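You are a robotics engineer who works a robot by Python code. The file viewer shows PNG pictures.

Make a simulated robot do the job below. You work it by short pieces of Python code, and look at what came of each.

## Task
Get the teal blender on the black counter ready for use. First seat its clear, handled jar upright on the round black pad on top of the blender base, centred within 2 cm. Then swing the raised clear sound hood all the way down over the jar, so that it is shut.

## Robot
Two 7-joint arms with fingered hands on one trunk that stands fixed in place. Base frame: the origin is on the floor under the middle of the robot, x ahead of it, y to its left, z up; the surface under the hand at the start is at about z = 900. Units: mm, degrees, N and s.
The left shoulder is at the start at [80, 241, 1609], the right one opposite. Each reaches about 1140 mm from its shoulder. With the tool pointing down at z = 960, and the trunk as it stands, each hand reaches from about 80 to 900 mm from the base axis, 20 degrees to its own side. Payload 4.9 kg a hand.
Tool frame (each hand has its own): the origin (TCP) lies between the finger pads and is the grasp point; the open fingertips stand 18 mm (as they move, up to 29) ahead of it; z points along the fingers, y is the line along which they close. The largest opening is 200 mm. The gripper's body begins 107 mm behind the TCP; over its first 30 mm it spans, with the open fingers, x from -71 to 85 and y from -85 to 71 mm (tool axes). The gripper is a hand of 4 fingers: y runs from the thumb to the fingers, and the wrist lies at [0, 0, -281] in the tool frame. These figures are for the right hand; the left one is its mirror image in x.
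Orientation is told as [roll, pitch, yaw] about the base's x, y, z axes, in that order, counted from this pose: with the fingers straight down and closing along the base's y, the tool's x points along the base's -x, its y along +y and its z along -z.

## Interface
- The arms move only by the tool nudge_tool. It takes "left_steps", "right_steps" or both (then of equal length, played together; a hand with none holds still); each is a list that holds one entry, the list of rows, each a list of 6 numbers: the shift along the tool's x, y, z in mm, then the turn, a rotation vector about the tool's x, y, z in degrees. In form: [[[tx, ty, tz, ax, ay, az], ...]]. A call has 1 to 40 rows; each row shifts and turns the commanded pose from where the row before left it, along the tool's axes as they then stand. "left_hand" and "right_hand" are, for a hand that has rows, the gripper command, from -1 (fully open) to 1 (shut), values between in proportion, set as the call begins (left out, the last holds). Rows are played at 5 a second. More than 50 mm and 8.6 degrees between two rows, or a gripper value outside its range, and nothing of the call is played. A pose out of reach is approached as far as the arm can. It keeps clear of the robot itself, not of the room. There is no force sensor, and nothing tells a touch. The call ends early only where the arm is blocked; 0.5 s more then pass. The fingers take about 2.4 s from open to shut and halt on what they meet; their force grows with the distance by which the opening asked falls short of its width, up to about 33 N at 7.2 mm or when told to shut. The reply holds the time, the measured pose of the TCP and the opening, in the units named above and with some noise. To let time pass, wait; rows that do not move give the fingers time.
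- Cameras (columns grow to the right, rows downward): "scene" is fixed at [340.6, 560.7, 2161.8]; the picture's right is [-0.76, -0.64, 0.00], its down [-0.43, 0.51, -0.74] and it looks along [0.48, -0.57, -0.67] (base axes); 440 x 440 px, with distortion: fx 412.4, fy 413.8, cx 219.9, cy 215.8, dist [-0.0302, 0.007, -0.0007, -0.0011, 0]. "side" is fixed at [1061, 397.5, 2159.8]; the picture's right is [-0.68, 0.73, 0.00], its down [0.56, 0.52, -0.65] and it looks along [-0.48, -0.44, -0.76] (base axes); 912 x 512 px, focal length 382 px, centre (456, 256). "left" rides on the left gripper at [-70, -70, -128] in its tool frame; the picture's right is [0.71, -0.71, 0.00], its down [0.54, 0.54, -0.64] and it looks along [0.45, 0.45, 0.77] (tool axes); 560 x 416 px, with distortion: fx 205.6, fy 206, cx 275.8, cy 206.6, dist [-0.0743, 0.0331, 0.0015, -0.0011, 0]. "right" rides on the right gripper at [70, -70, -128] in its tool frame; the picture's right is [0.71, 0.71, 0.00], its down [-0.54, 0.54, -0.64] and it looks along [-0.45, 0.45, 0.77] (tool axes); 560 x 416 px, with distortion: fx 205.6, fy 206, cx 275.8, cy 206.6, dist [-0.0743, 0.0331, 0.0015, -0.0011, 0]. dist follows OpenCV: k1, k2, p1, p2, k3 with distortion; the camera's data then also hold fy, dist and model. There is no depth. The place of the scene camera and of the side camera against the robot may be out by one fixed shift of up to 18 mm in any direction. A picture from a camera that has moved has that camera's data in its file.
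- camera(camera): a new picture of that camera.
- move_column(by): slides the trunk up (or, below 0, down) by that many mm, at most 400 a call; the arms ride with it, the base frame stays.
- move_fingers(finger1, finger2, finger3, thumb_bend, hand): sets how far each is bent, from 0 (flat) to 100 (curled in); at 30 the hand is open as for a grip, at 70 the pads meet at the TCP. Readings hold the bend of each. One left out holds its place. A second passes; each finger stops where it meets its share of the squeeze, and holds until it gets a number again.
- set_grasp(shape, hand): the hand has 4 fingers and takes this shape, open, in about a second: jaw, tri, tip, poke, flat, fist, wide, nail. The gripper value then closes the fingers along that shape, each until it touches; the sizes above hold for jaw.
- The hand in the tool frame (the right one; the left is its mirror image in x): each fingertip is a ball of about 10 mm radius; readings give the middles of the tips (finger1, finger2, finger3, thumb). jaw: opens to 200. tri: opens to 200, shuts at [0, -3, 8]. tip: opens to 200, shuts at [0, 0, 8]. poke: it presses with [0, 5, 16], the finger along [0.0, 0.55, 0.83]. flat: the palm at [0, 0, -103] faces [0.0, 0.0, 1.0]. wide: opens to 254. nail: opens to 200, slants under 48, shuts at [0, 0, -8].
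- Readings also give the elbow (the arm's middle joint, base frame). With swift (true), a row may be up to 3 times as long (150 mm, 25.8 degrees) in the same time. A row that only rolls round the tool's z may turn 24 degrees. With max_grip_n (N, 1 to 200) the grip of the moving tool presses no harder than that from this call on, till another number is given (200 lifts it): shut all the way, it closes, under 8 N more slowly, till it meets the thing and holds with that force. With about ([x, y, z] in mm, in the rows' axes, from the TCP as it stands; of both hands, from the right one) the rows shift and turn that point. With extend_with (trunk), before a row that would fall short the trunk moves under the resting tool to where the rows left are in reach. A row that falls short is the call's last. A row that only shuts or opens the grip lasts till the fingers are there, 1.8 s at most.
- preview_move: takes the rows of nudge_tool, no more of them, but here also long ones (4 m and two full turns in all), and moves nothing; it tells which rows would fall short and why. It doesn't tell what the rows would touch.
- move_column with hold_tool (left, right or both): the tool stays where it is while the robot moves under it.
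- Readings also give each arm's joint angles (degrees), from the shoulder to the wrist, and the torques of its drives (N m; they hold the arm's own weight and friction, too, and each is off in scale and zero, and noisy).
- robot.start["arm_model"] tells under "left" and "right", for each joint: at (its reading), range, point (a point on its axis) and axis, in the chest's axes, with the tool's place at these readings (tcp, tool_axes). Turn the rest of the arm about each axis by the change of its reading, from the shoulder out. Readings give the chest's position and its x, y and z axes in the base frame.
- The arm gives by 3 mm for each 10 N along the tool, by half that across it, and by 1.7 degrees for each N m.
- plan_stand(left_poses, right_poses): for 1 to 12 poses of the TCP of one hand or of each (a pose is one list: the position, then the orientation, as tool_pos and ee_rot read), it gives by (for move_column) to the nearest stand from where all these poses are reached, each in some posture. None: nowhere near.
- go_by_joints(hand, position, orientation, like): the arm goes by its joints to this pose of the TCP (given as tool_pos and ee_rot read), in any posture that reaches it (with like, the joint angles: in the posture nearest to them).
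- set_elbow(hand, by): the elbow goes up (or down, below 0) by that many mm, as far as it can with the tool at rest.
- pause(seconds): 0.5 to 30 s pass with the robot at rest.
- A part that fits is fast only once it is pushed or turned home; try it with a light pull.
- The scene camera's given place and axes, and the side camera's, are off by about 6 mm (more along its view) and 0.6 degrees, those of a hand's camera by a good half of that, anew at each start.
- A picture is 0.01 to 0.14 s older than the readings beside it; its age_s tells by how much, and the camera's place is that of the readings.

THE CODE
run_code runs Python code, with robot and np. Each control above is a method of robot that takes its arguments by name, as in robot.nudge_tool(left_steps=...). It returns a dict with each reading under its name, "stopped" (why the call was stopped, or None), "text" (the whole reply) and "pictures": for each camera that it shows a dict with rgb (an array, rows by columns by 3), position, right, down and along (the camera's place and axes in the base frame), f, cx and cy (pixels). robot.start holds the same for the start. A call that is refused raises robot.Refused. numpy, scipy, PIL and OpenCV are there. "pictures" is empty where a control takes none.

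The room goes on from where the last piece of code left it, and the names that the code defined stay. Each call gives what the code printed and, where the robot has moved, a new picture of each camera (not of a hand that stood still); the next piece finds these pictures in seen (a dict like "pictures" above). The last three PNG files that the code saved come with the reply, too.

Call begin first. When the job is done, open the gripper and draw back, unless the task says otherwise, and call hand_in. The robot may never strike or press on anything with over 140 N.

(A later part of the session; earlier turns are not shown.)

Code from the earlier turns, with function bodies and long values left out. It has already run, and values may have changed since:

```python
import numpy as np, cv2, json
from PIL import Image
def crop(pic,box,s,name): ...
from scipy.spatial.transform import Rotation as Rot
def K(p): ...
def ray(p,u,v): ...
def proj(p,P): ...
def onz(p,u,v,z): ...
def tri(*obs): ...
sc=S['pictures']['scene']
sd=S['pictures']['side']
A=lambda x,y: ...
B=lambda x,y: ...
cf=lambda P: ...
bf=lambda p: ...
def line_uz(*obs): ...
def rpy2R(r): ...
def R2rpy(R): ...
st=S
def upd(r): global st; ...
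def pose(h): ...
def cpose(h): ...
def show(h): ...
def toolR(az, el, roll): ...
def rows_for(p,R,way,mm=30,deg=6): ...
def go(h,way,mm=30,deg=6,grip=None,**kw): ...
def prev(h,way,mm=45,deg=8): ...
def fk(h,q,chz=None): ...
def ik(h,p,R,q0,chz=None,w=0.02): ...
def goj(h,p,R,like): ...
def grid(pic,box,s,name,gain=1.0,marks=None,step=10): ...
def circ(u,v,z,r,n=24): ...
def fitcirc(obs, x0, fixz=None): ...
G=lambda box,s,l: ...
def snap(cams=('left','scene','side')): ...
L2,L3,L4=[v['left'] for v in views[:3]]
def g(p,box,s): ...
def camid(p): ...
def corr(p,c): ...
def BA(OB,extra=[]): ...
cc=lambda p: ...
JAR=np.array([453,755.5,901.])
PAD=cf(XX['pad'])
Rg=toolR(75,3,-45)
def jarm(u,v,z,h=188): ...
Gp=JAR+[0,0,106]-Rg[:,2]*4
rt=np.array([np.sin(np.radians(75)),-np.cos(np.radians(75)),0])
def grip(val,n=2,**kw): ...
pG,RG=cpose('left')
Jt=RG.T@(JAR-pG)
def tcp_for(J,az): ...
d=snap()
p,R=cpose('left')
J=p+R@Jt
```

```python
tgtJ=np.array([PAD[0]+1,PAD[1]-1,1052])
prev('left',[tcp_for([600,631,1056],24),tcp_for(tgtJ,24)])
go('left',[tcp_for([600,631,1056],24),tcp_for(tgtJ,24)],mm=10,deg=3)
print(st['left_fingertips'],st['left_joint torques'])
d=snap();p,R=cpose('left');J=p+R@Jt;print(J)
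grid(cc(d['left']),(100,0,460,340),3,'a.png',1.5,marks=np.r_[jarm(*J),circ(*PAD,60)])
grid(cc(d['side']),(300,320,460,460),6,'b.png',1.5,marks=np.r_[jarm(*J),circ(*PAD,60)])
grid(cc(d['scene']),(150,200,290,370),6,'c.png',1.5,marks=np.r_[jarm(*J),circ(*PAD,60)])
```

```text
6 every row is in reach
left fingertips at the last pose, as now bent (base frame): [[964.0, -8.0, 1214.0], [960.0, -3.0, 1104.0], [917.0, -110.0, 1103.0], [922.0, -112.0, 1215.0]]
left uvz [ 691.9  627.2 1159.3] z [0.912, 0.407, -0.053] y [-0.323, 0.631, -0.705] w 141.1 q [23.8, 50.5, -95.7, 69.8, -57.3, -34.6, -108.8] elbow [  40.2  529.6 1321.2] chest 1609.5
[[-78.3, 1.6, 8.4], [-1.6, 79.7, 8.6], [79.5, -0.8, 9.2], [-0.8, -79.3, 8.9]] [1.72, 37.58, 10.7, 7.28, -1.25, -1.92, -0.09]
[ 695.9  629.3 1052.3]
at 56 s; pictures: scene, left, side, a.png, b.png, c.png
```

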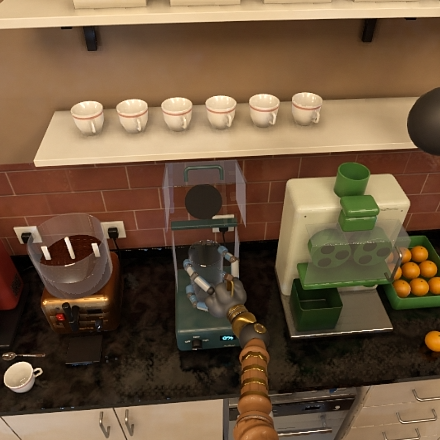

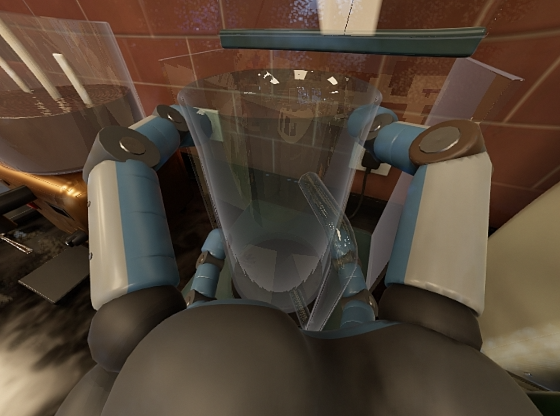

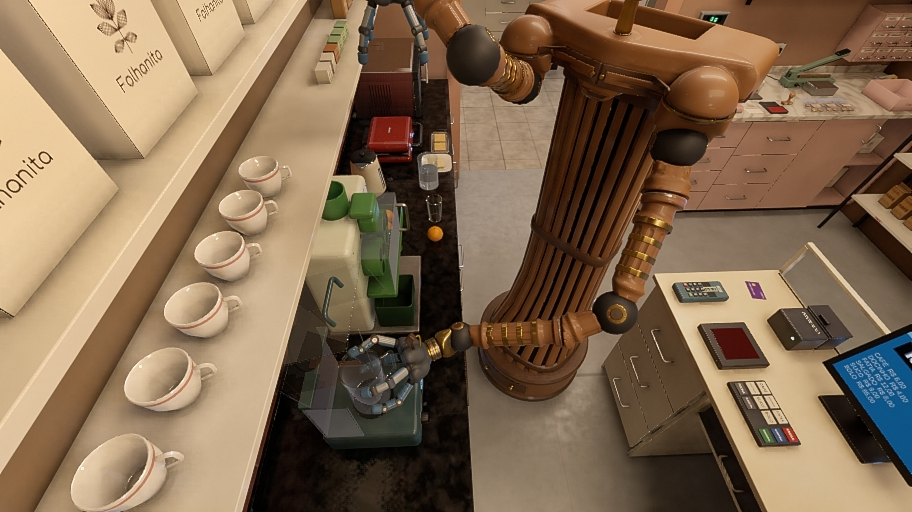

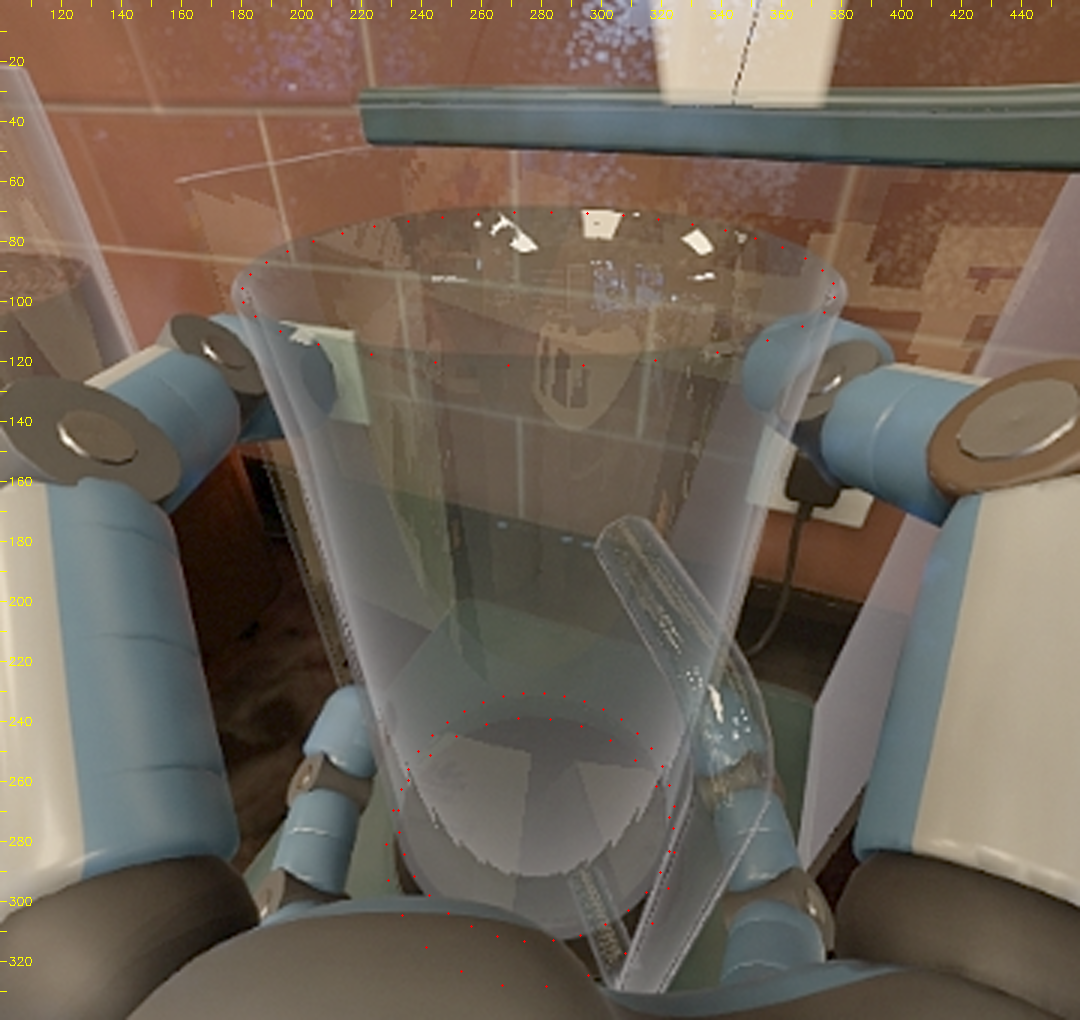

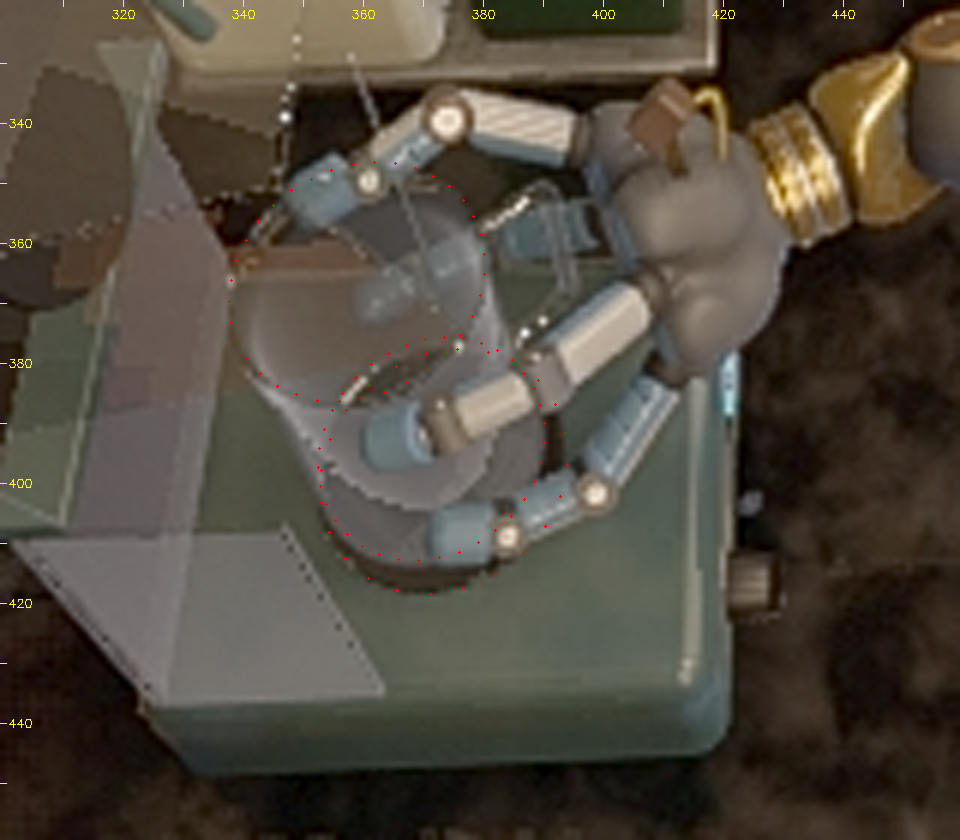

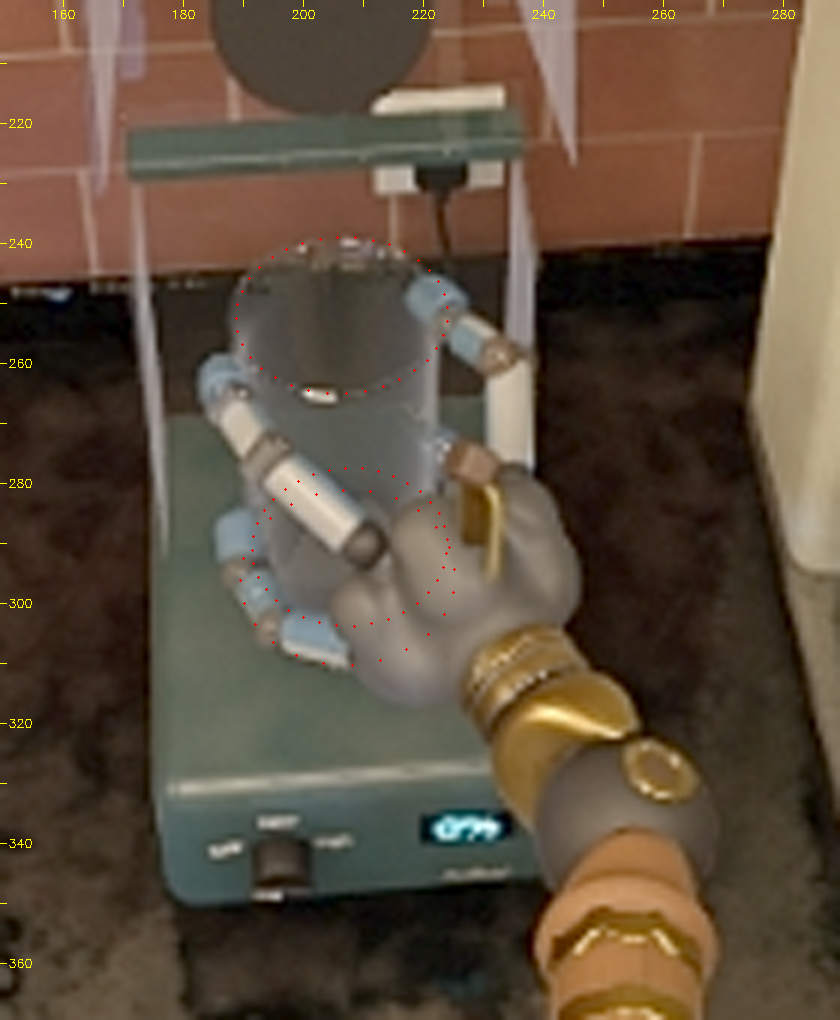

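```python
go('left',[tcp_for([694.5,630.5,1038],24)],mm=4,deg=3)
def step(dc,n=1):
    p,R=cpose('left');row=[float(x) for x in R.T@np.array(dc,float)/n]+[0,0,0]
    return upd(robot.nudge_tool(left_steps=[[row]*n]))
for i in range(5):
    step([0,0,-2]);p,R=cpose('left');print(p+R@Jt,st['left_joint torques'],st['left_fingertips'][1],st['left_fingertips'][2])
d=snap();J=p+R@Jt
grid(cc(d['left']),(180,160,380,340),5,'a.png',1.5,marks=np.r_[jarm(*J),circ(*PAD,60)])
grid(cc(d['side']),(300,320,460,460),6,'b.png',1.5,marks=np.r_[jarm(*J),circ(*PAD,60)])
```

```text
left uvz [ 691.2  629.  1144.2] z [0.912, 0.406, -0.06] y [-0.328, 0.633, -0.701] w 141.1 q [23.1, 50.0, -95.7, 67.8, -59.2, -34.1, -106.9] elbow [  45.7  526.9 1317.4] chest 1609.5
[ 695.1  630.1 1036. ] [1.1, 37.31, 10.84, 6.83, -1.35, -2.16, -0.05] [-1.6, 79.7, 8.6] [79.5, -0.8, 9.2]
[ 694.2  631.  1034.7] [1.15, 33.23, 9.32, 5.74, -1.02, -1.25, -0.25] [-1.6, 79.7, 8.6] [79.5, -0.8, 9.2]
[ 694.2  631.1 1034.3] [1.14, 30.42, 8.01, 4.89, -0.66, -0.42, -0.39] [-1.6, 79.7, 8.6] [79.7, -1.7, 9.0]
[ 694.7  631.6 1034.7] [0.39, 27.12, 6.4, 4.16, -0.39, 0.47, -0.39] [-1.6, 79.7, 8.6] [79.7, -1.7, 9.0]
[ 693.8  631.  1032.9] [0.54, 25.78, 5.98, 3.31, -0.16, 0.85, -0.36] [-1.7, 78.8, 8.9] [79.7, -1.7, 9.0]
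at 59 s; pictures: scene, left, side, a.png, b.png
```

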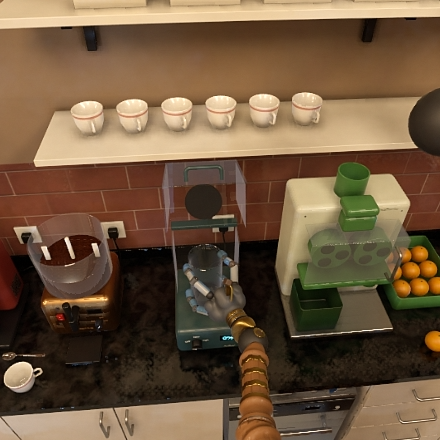

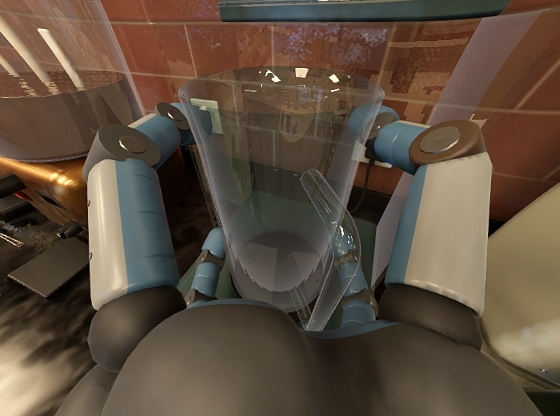

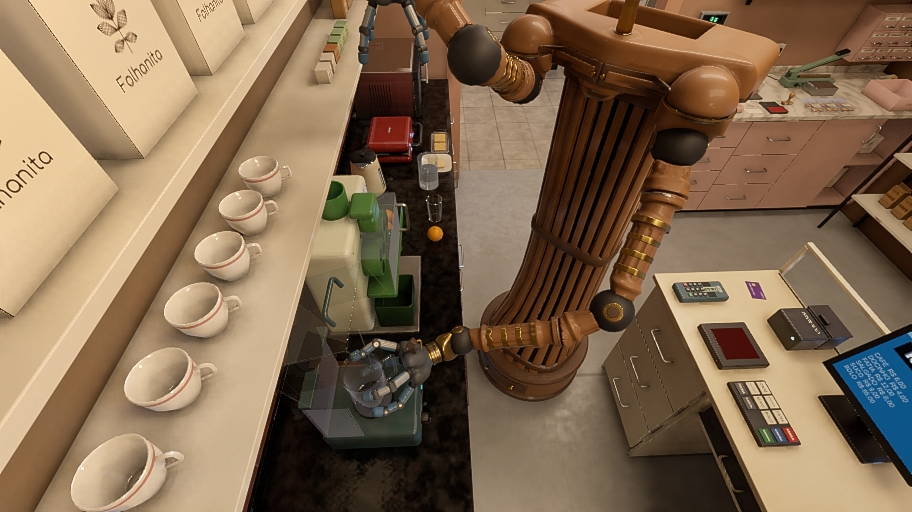

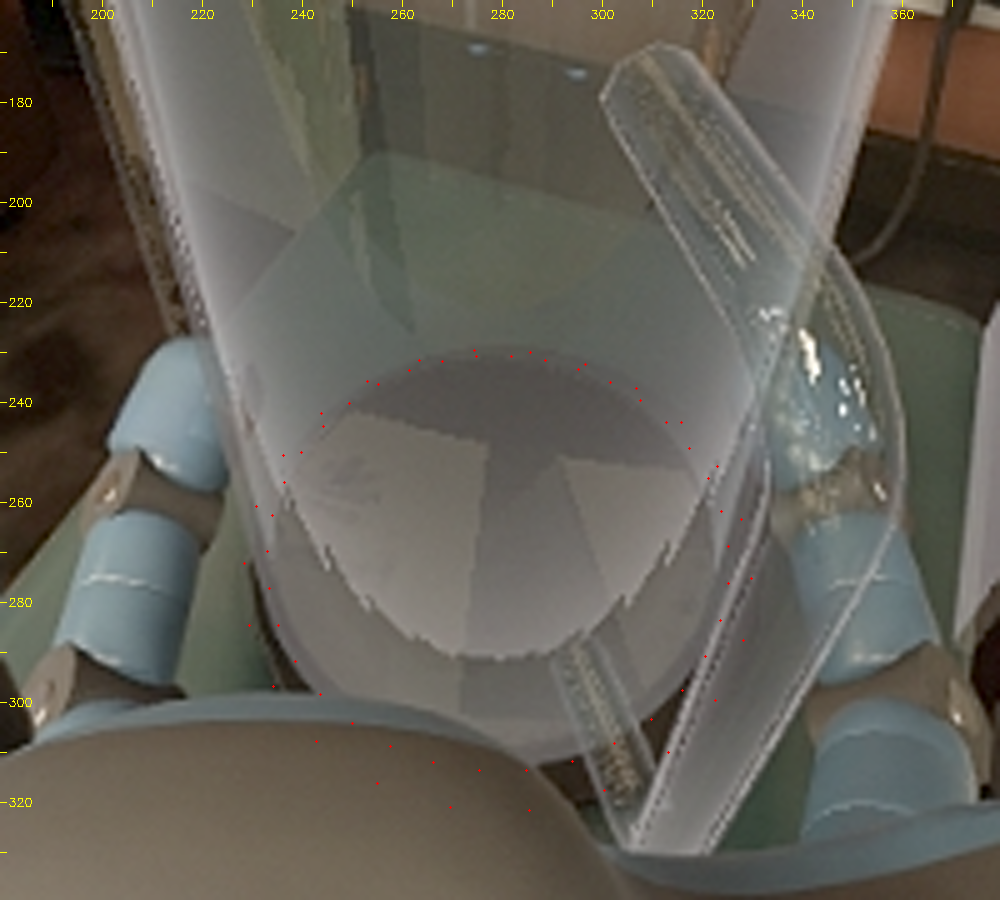

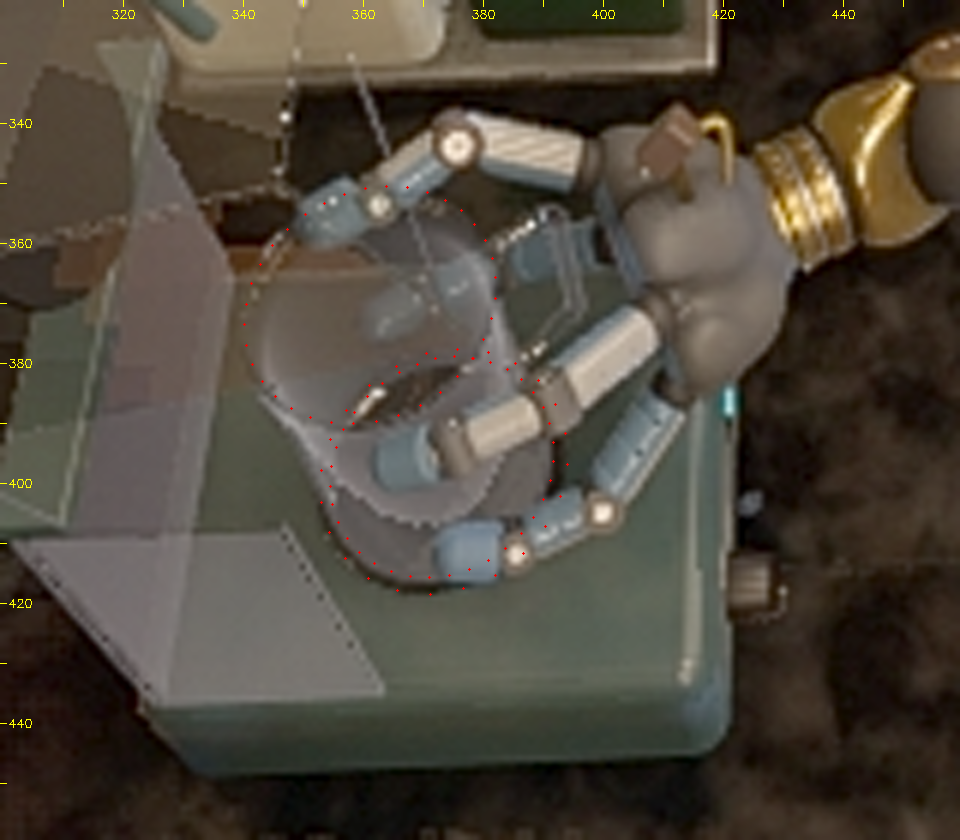

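```python
step([0,0,5],2);p,R=cpose('left');print(p+R@Jt,st['left_joint torques'])
grip(-0.5);grip(-0.65);grip(-0.9,3);show('left');print(st['left_joint torques'])
JP=np.array([694.2,631,1034.])
d=snap()
grid(cc(d['left']),(100,0,460,340),3,'a.png',1.5,marks=np.r_[jarm(*JP)])
grid(cc(d['side']),(300,320,460,460),6,'b.png',1.5,marks=np.r_[jarm(*JP)])
```

```text
[ 694.2  630.4 1033.6] [1.07, 32.84, 8.2, 5.78, -0.85, -0.82, -0.17]
-0.5 151.1 [[-83.0, 0.2, 9.1], [-2.2, 84.1, 9.0], [83.2, -2.0, 9.4], [-0.2, -85.4, 9.2]] [41.0, 40.0, 40.0, 41.0]
-0.65 166.5 [[-92.8, -0.2, 7.7], [-0.2, 91.8, 7.7], [91.8, 0.3, 7.9], [0.2, -92.9, 8.8]] [37.0, 37.0, 37.0, 37.0]
-0.9 190.7 [[-105.1, -0.2, 7.0], [0.3, 105.3, 8.3], [104.8, 0.3, 8.2], [0.3, -105.6, 8.8]] [32.0, 32.0, 32.0, 32.0]
left uvz [ 691.2  628.3 1139.2] z [0.912, 0.405, -0.063] y [-0.329, 0.632, -0.702] w 190.7 q [22.7, 49.7, -95.6, 66.8, -60.3, -34.0, -105.8] elbow [  47.   526.7 1315.9] chest 1609.7
[1.61, 34.4, 9.53, 5.87, -0.95, -1.57, -0.08]
at 64 s; pictures: scene, left, side, a.png, b.png
```

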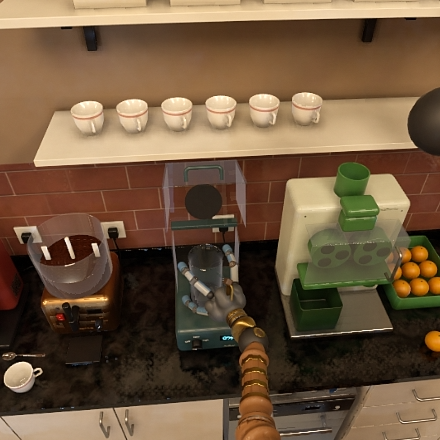

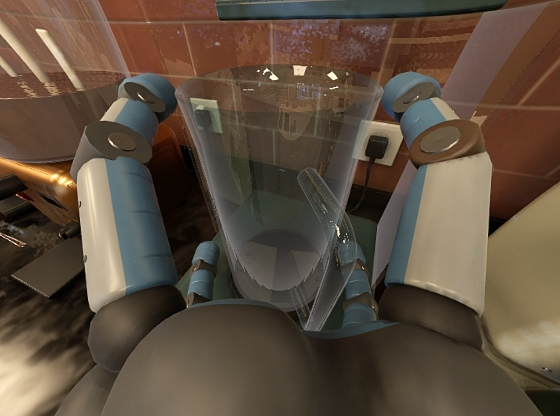

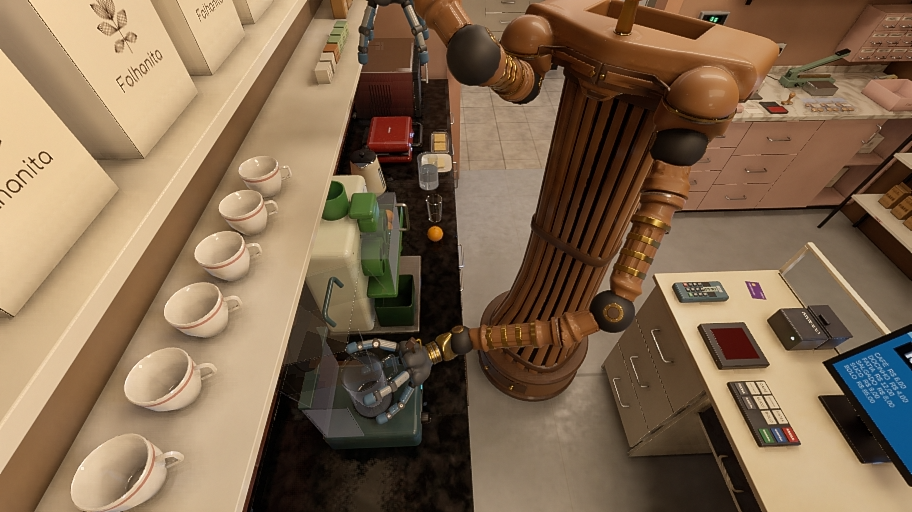

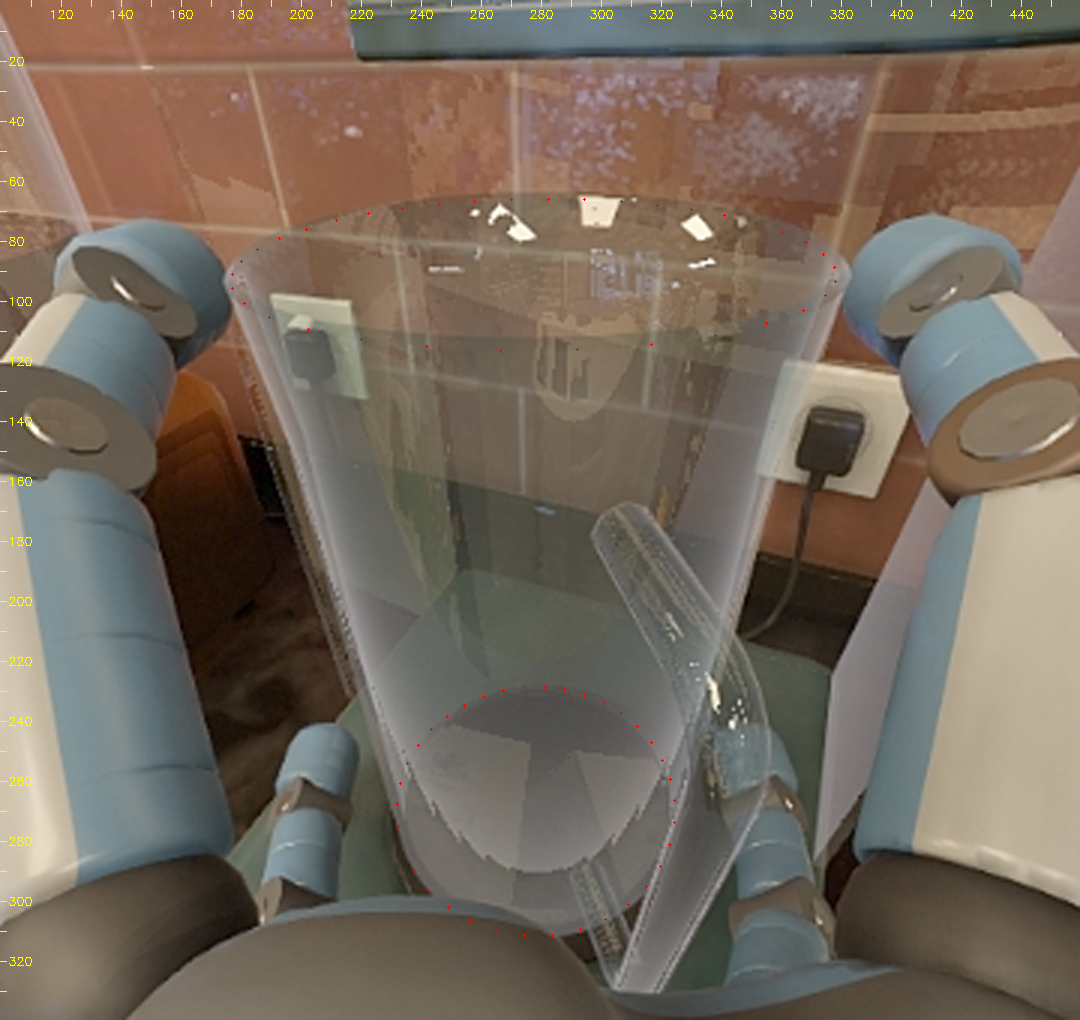

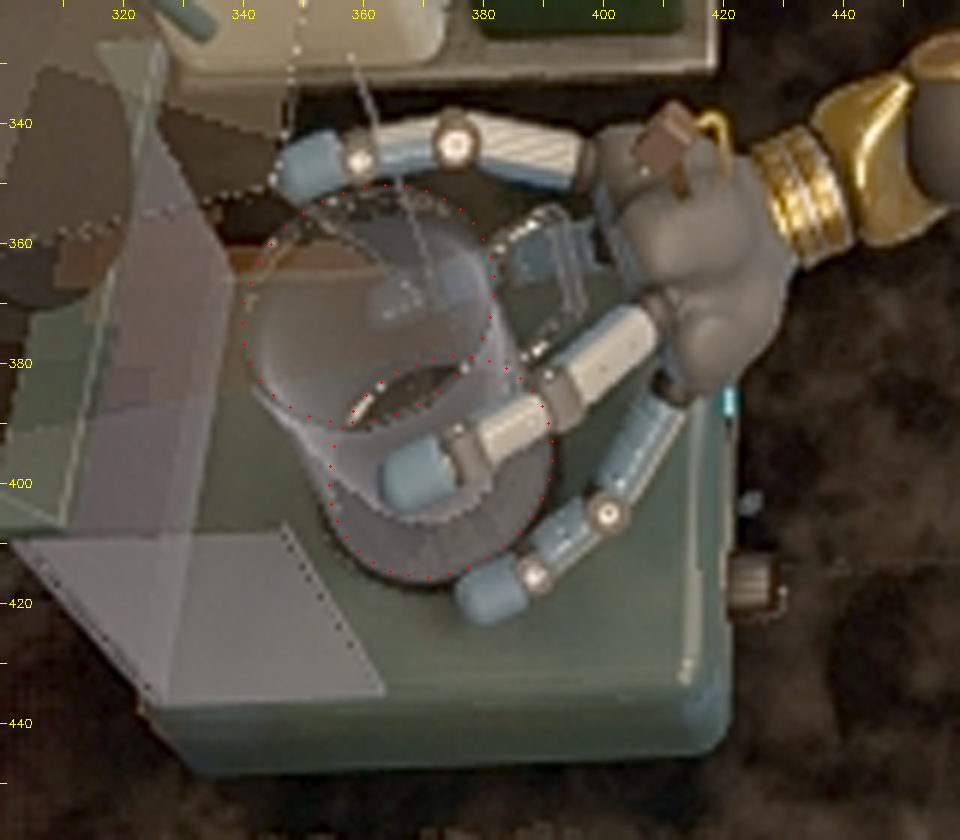

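```python
p,R=cpose('left')
go('left',[(p-R[:,2]*60+[0,0,2],R)],mm=8)
go('left',[(p-R[:,2]*190+[0,0,10],R)],mm=15)
go('left',[(np.array([440,631,1230.]),toolR(0,0,-45))],mm=20,deg=4)
d=snap()
grid(cc(d['left']),(180,60,380,280),5,'a.png',1.5,marks=np.r_[jarm(*JP)])
grid(cc(d['side']),(300,320,460,460),6,'b.png',1.5)
grid(cc(d['scene']),(150,200,290,370),6,'c.png',1.5)
```

```text
left uvz [ 635.9  603.1 1147.1] z [0.912, 0.405, -0.063] y [-0.329, 0.632, -0.702] w 190.7 q [33.2, 47.3, -101.5, 80.1, -56.8, -36.9, -114.5] elbow [ -11.3  537.  1299.1] chest 1609.7
left uvz [ 518.2  552.3 1159.4] z [0.912, 0.405, -0.063] y [-0.329, 0.632, -0.702] w 190.7 q [53.5, 46.1, -117.3, 101.6, -56.0, -42.8, -123.4] elbow [-129.6  534.2 1284.2] chest 1608.1
left uvz [ 440.4  632.8 1228.9] z [1.0, 0.003, 0.004] y [0.0, 0.708, -0.706] w 190.8 q [62.2, 69.1, -122.9, 100.3, -106.6, -26.7, -56.8] elbow [-208.6  627.7 1427.6] chest 1608.9
at 71 s; pictures: scene, left, side, a.png, b.png, c.png
```

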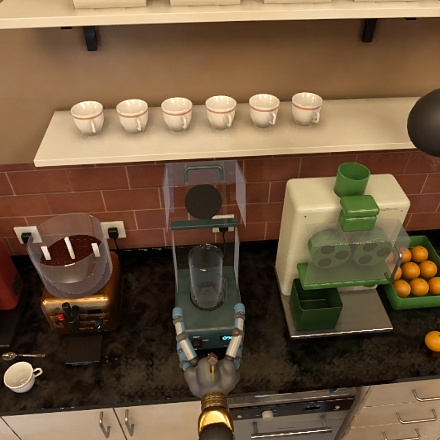

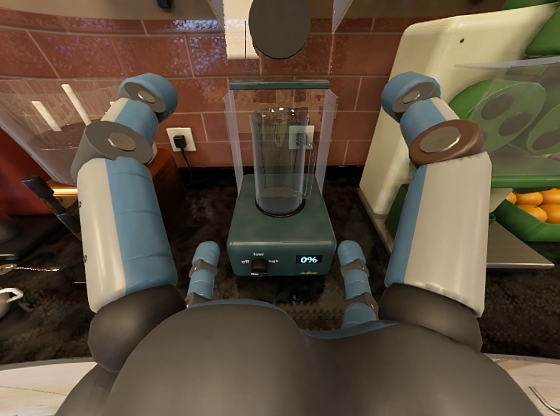

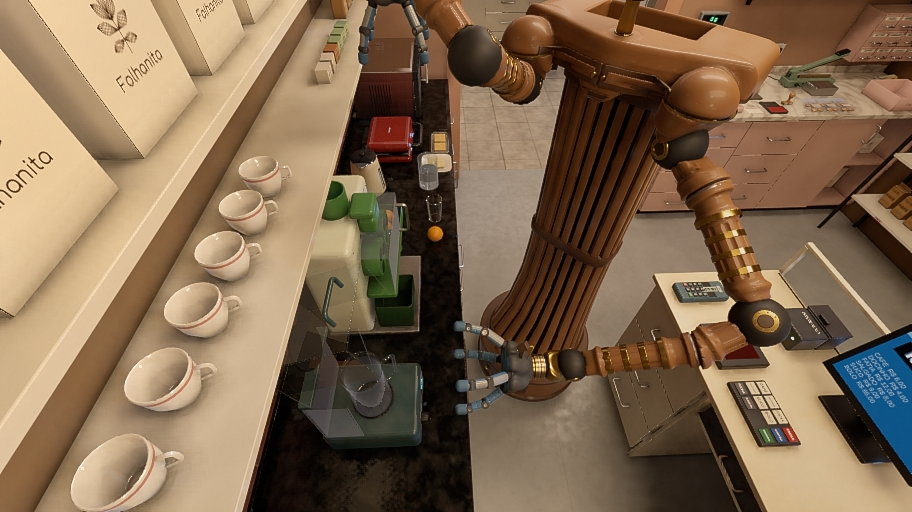

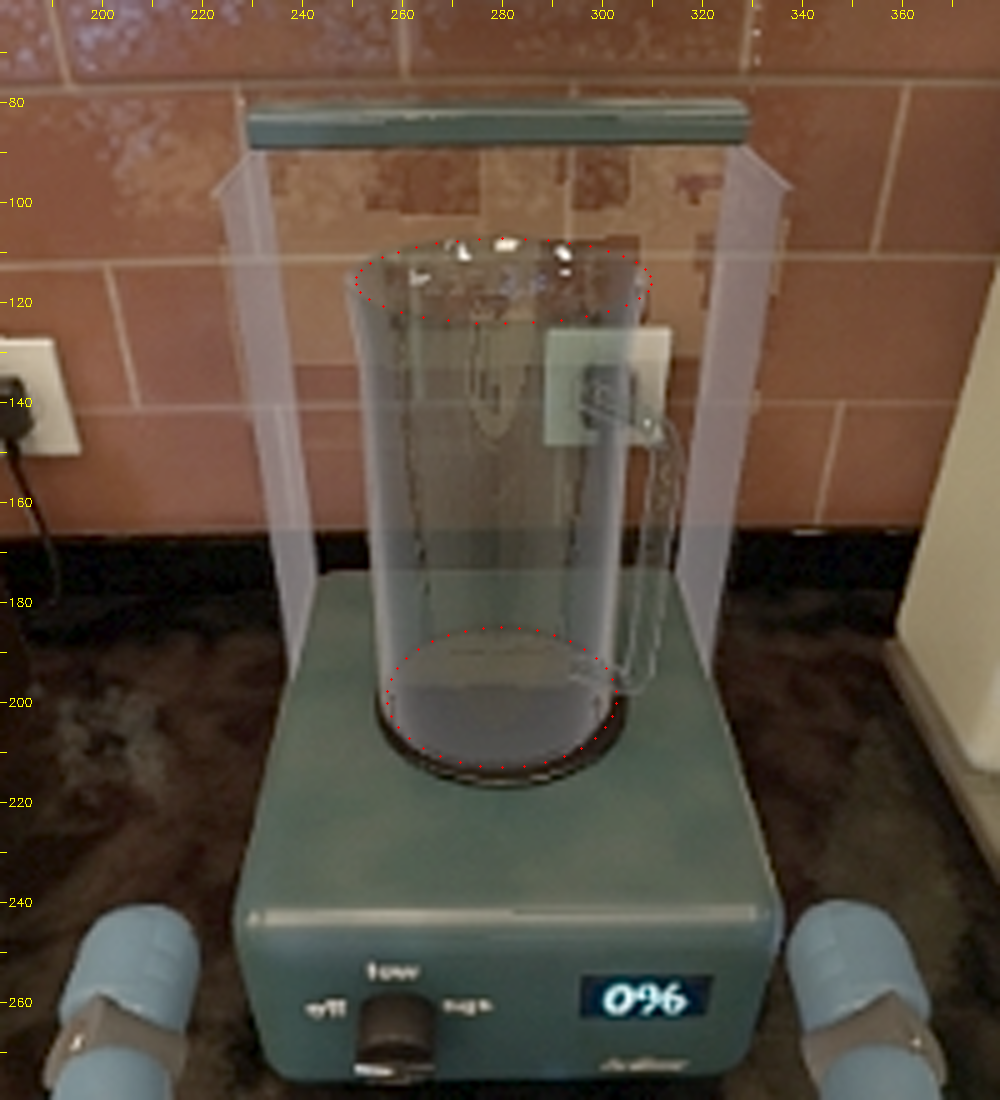

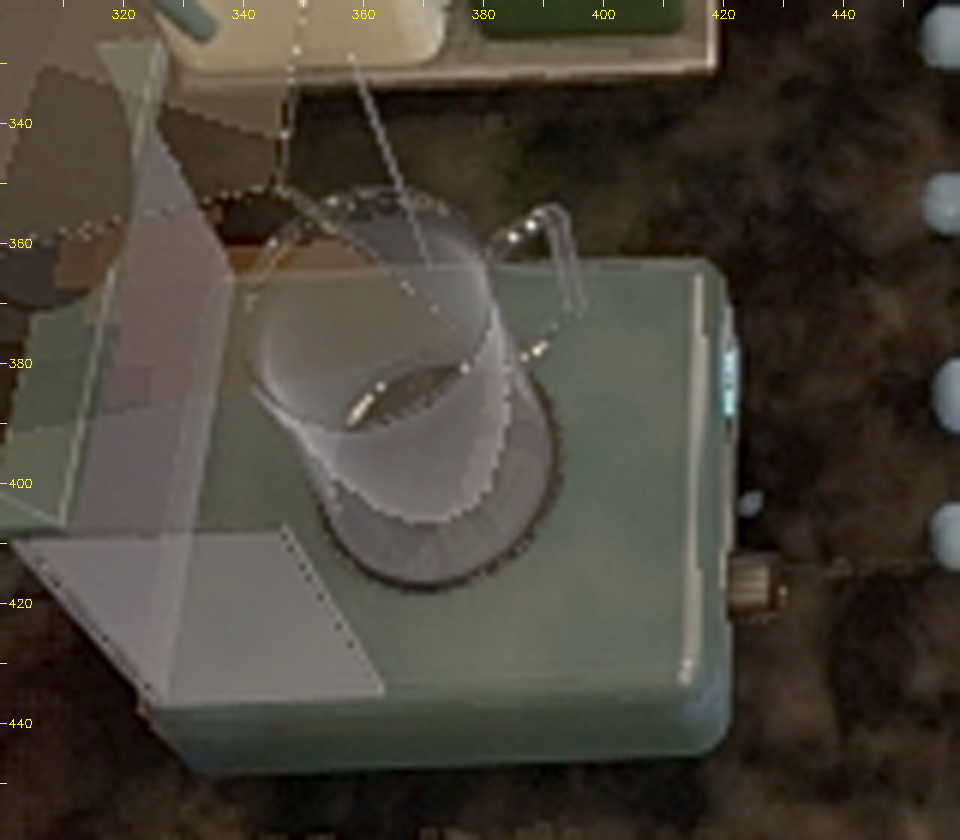

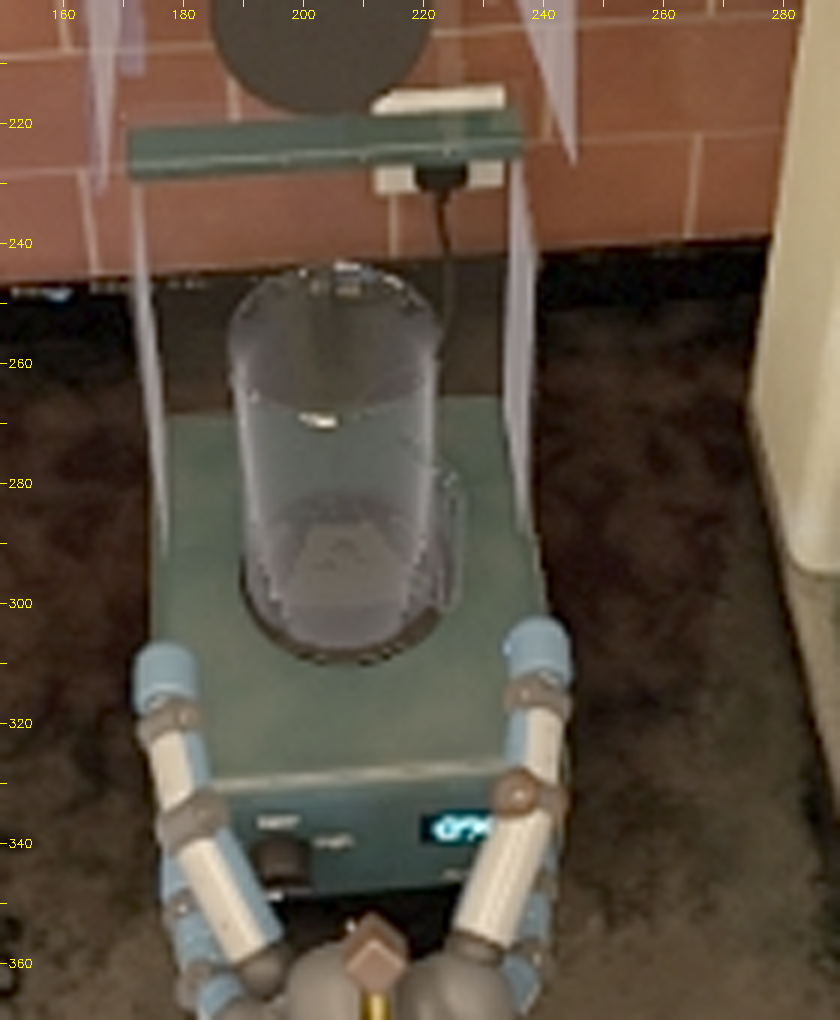

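```python
L7=d['left']
print('upper shelf',line_uz((cc(sc),100,21),(cc(sc),300,12),(cc(sd),20,385),(cc(sd),200,135)))
print('upper shelf low',line_uz((cc(sc),100,26),(cc(sc),300,17),(cc(sd),20,412),(cc(sd),200,160)))
print('cup handle',cf(tri((cc(sc),227,120),(cc(L3),305,117),(cc(L4),312,94))[0]),'cup top',cf(tri((cc(sc),220.5,103),(cc(L3),295,103),(cc(L4),295,80))[0]))
HC=np.array([791.,1257.]);HR=311.;HA=107.9;HV=631.
def bar(phi):
    a=np.radians(HA+phi);return np.array([HC[0]+HR*np.cos(a),HV,HC[1]+HR*np.sin(a)])
def hel(phi): return float(np.interp(phi,[0,50,75,110],[72,26,12,8]))
def hpose(phi,roll=-45,zb=1.):
    R=toolR(0,hel(phi),roll);return bar(phi)-R[:,2]*zb,R
for roll in [-45,135]:
    q=np.array(st['left_joint angles']);q[6]+=0 if roll==-45 else 180
    for phi in [110,90,70,50,30,15,0]:
        q,e=ik('left',*hpose(phi,roll),q);print(roll,phi,q,round(e,1),fk('left',q)[0][3])
p0,Rh=hpose(0)
w=[(np.array([470,631,1450.]),toolR(0,20,-45)),(np.array([560,631,1640.]),toolR(0,55,-45)),(p0-Rh[:,2]*80,Rh)]
prev('left',w+[hpose(ph) for ph in range(0,111,10)])
```

```text
upper shelf [ 779.8 1881. ]
upper shelf low [ 769.6 1874. ]
cup handle [ 825.7  556.9 1603.6] cup top [ 880.9  574.  1626.8]
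-45 110 [  39.8   60.9 -123.3   70.6 -108.9  -29.9  -47.8] 0.0 [ -50.4  602.4 1371.2]
-45 90 [  54.8   65.  -118.4   92.1 -101.5  -14.9  -61.1] 0.0 [-150.9  623.7 1401.5]
-45 70 [  51.    88.5 -125.2  106.3  -64.8  -22.2  -77.4] 0.0 [-132.7  674.3 1573.2]
-45 50 [  42.9  113.  -126.7  111.1  -44.7  -17.1  -72. ] 0.0 [ -70.6  647.3 1760.7]
-45 30 [  34.5  124.  -119.3   98.4  -55.9   15.5  -44.8] 0.0 [ -13.6  597.3 1841.9]
-45 15 [  21.6  122.2 -116.7   75.9  -48.2   44.4  -50.5] 0.0 [  69.8  570.6 1831.2]
-45 0 [  -4.7  111.4 -120.3   27.4  -48.6   79.   -62.6] 0.0 [ 229.   477.4 1752.3]
135 110 [  39.8   60.9 -123.3   70.5 -108.9  -29.9  132.2] 0.0 [ -50.4  602.4 1371.2]
135 90 [  54.8   65.  -118.4   92.  -101.5  -14.9  118.9] 0.0 [-150.9  623.7 1401.6]
135 70 [  51.    88.5 -125.2  106.3  -64.8  -22.2  102.7] 0.0 [-132.7  674.3 1573.2]
135 50 [  42.9  113.  -126.7  111.1  -44.7  -17.1  108. ] 0.0 [ -70.6  647.3 1760.7]
135 30 [  34.5  124.  -119.3   98.4  -55.9   15.5  135.2] 0.0 [ -13.6  597.3 1841.9]
135 15 [  21.6  122.2 -116.7   75.9  -48.2   44.4  129.5] 0.0 [  69.8  570.6 1831.2]
135 0 [  -4.7  111.4 -120.3   27.4  -48.6   79.   117.4] 0.0 [ 229.   477.5 1752.3]
37 every row is in reach
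left fingertips at the last pose, as now bent (base frame): [[896.0, 91.0, 1140.0], [882.0, 106.0, 992.0], [776.0, 3.0, 993.0], [790.0, -13.0, 1139.0]]
at 71 s; pictures: scene, side
```

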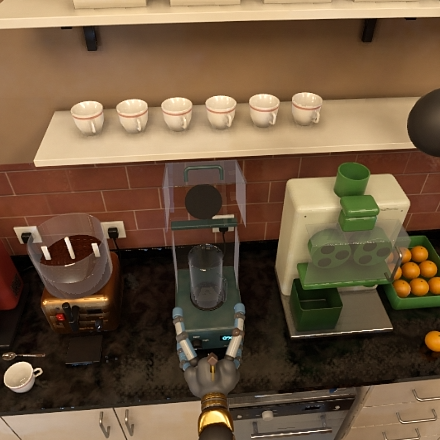

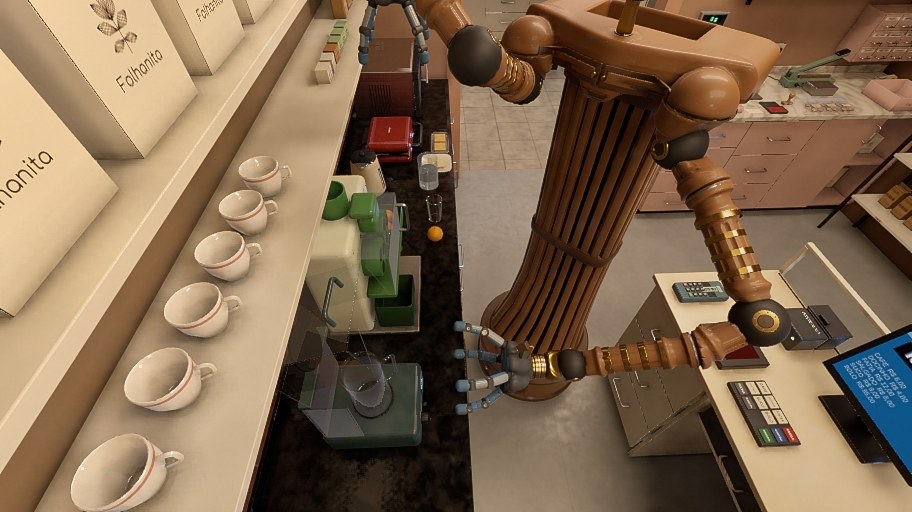

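```python
grip(0.92,n=10);d=snap()
grid(cc(d['side']),(440,300,600,430),6,'a.png',1.5)
Image.fromarray(d['left']['rgb']).resize((1120,832),Image.BICUBIC).save('b.png')
grip(0.6,n=3)
go('left',w,mm=20,deg=3);d=snap()
def barm(phi=0):
    b=bar(phi);return np.array([b+[0,t,0] for t in np.linspace(-40,40,9)])
grid(cc(d['left']),(120,40,440,320),3,'c.png',1.5,marks=barm())
```

```text
0.92 7.7 [[-14.3, -0.3, 8.4], [0.0, 14.4, 8.0], [13.5, 0.5, 7.8], [0.4, -14.5, 9.1]] [69.0, 69.0, 68.0, 69.0]
0.6 41.3 [[-29.2, 0.0, 8.3], [-0.3, 30.0, 7.7], [28.4, -0.4, 7.7], [-0.5, -30.0, 8.2]] [62.0, 62.0, 62.0, 62.0]
left uvz [ 671.2  628.7 1629.6] z [0.313, 0.001, -0.95] y [-0.667, 0.712, -0.219] w 41.3 q [0.8, 107.7, -78.7, 33.0, -86.0, 92.8, -56.1] elbow [ 203.8  503.1 1753.7] chest 1608.7
at 85 s; pictures: scene, right, left, side, a.png, b.png, c.png
```

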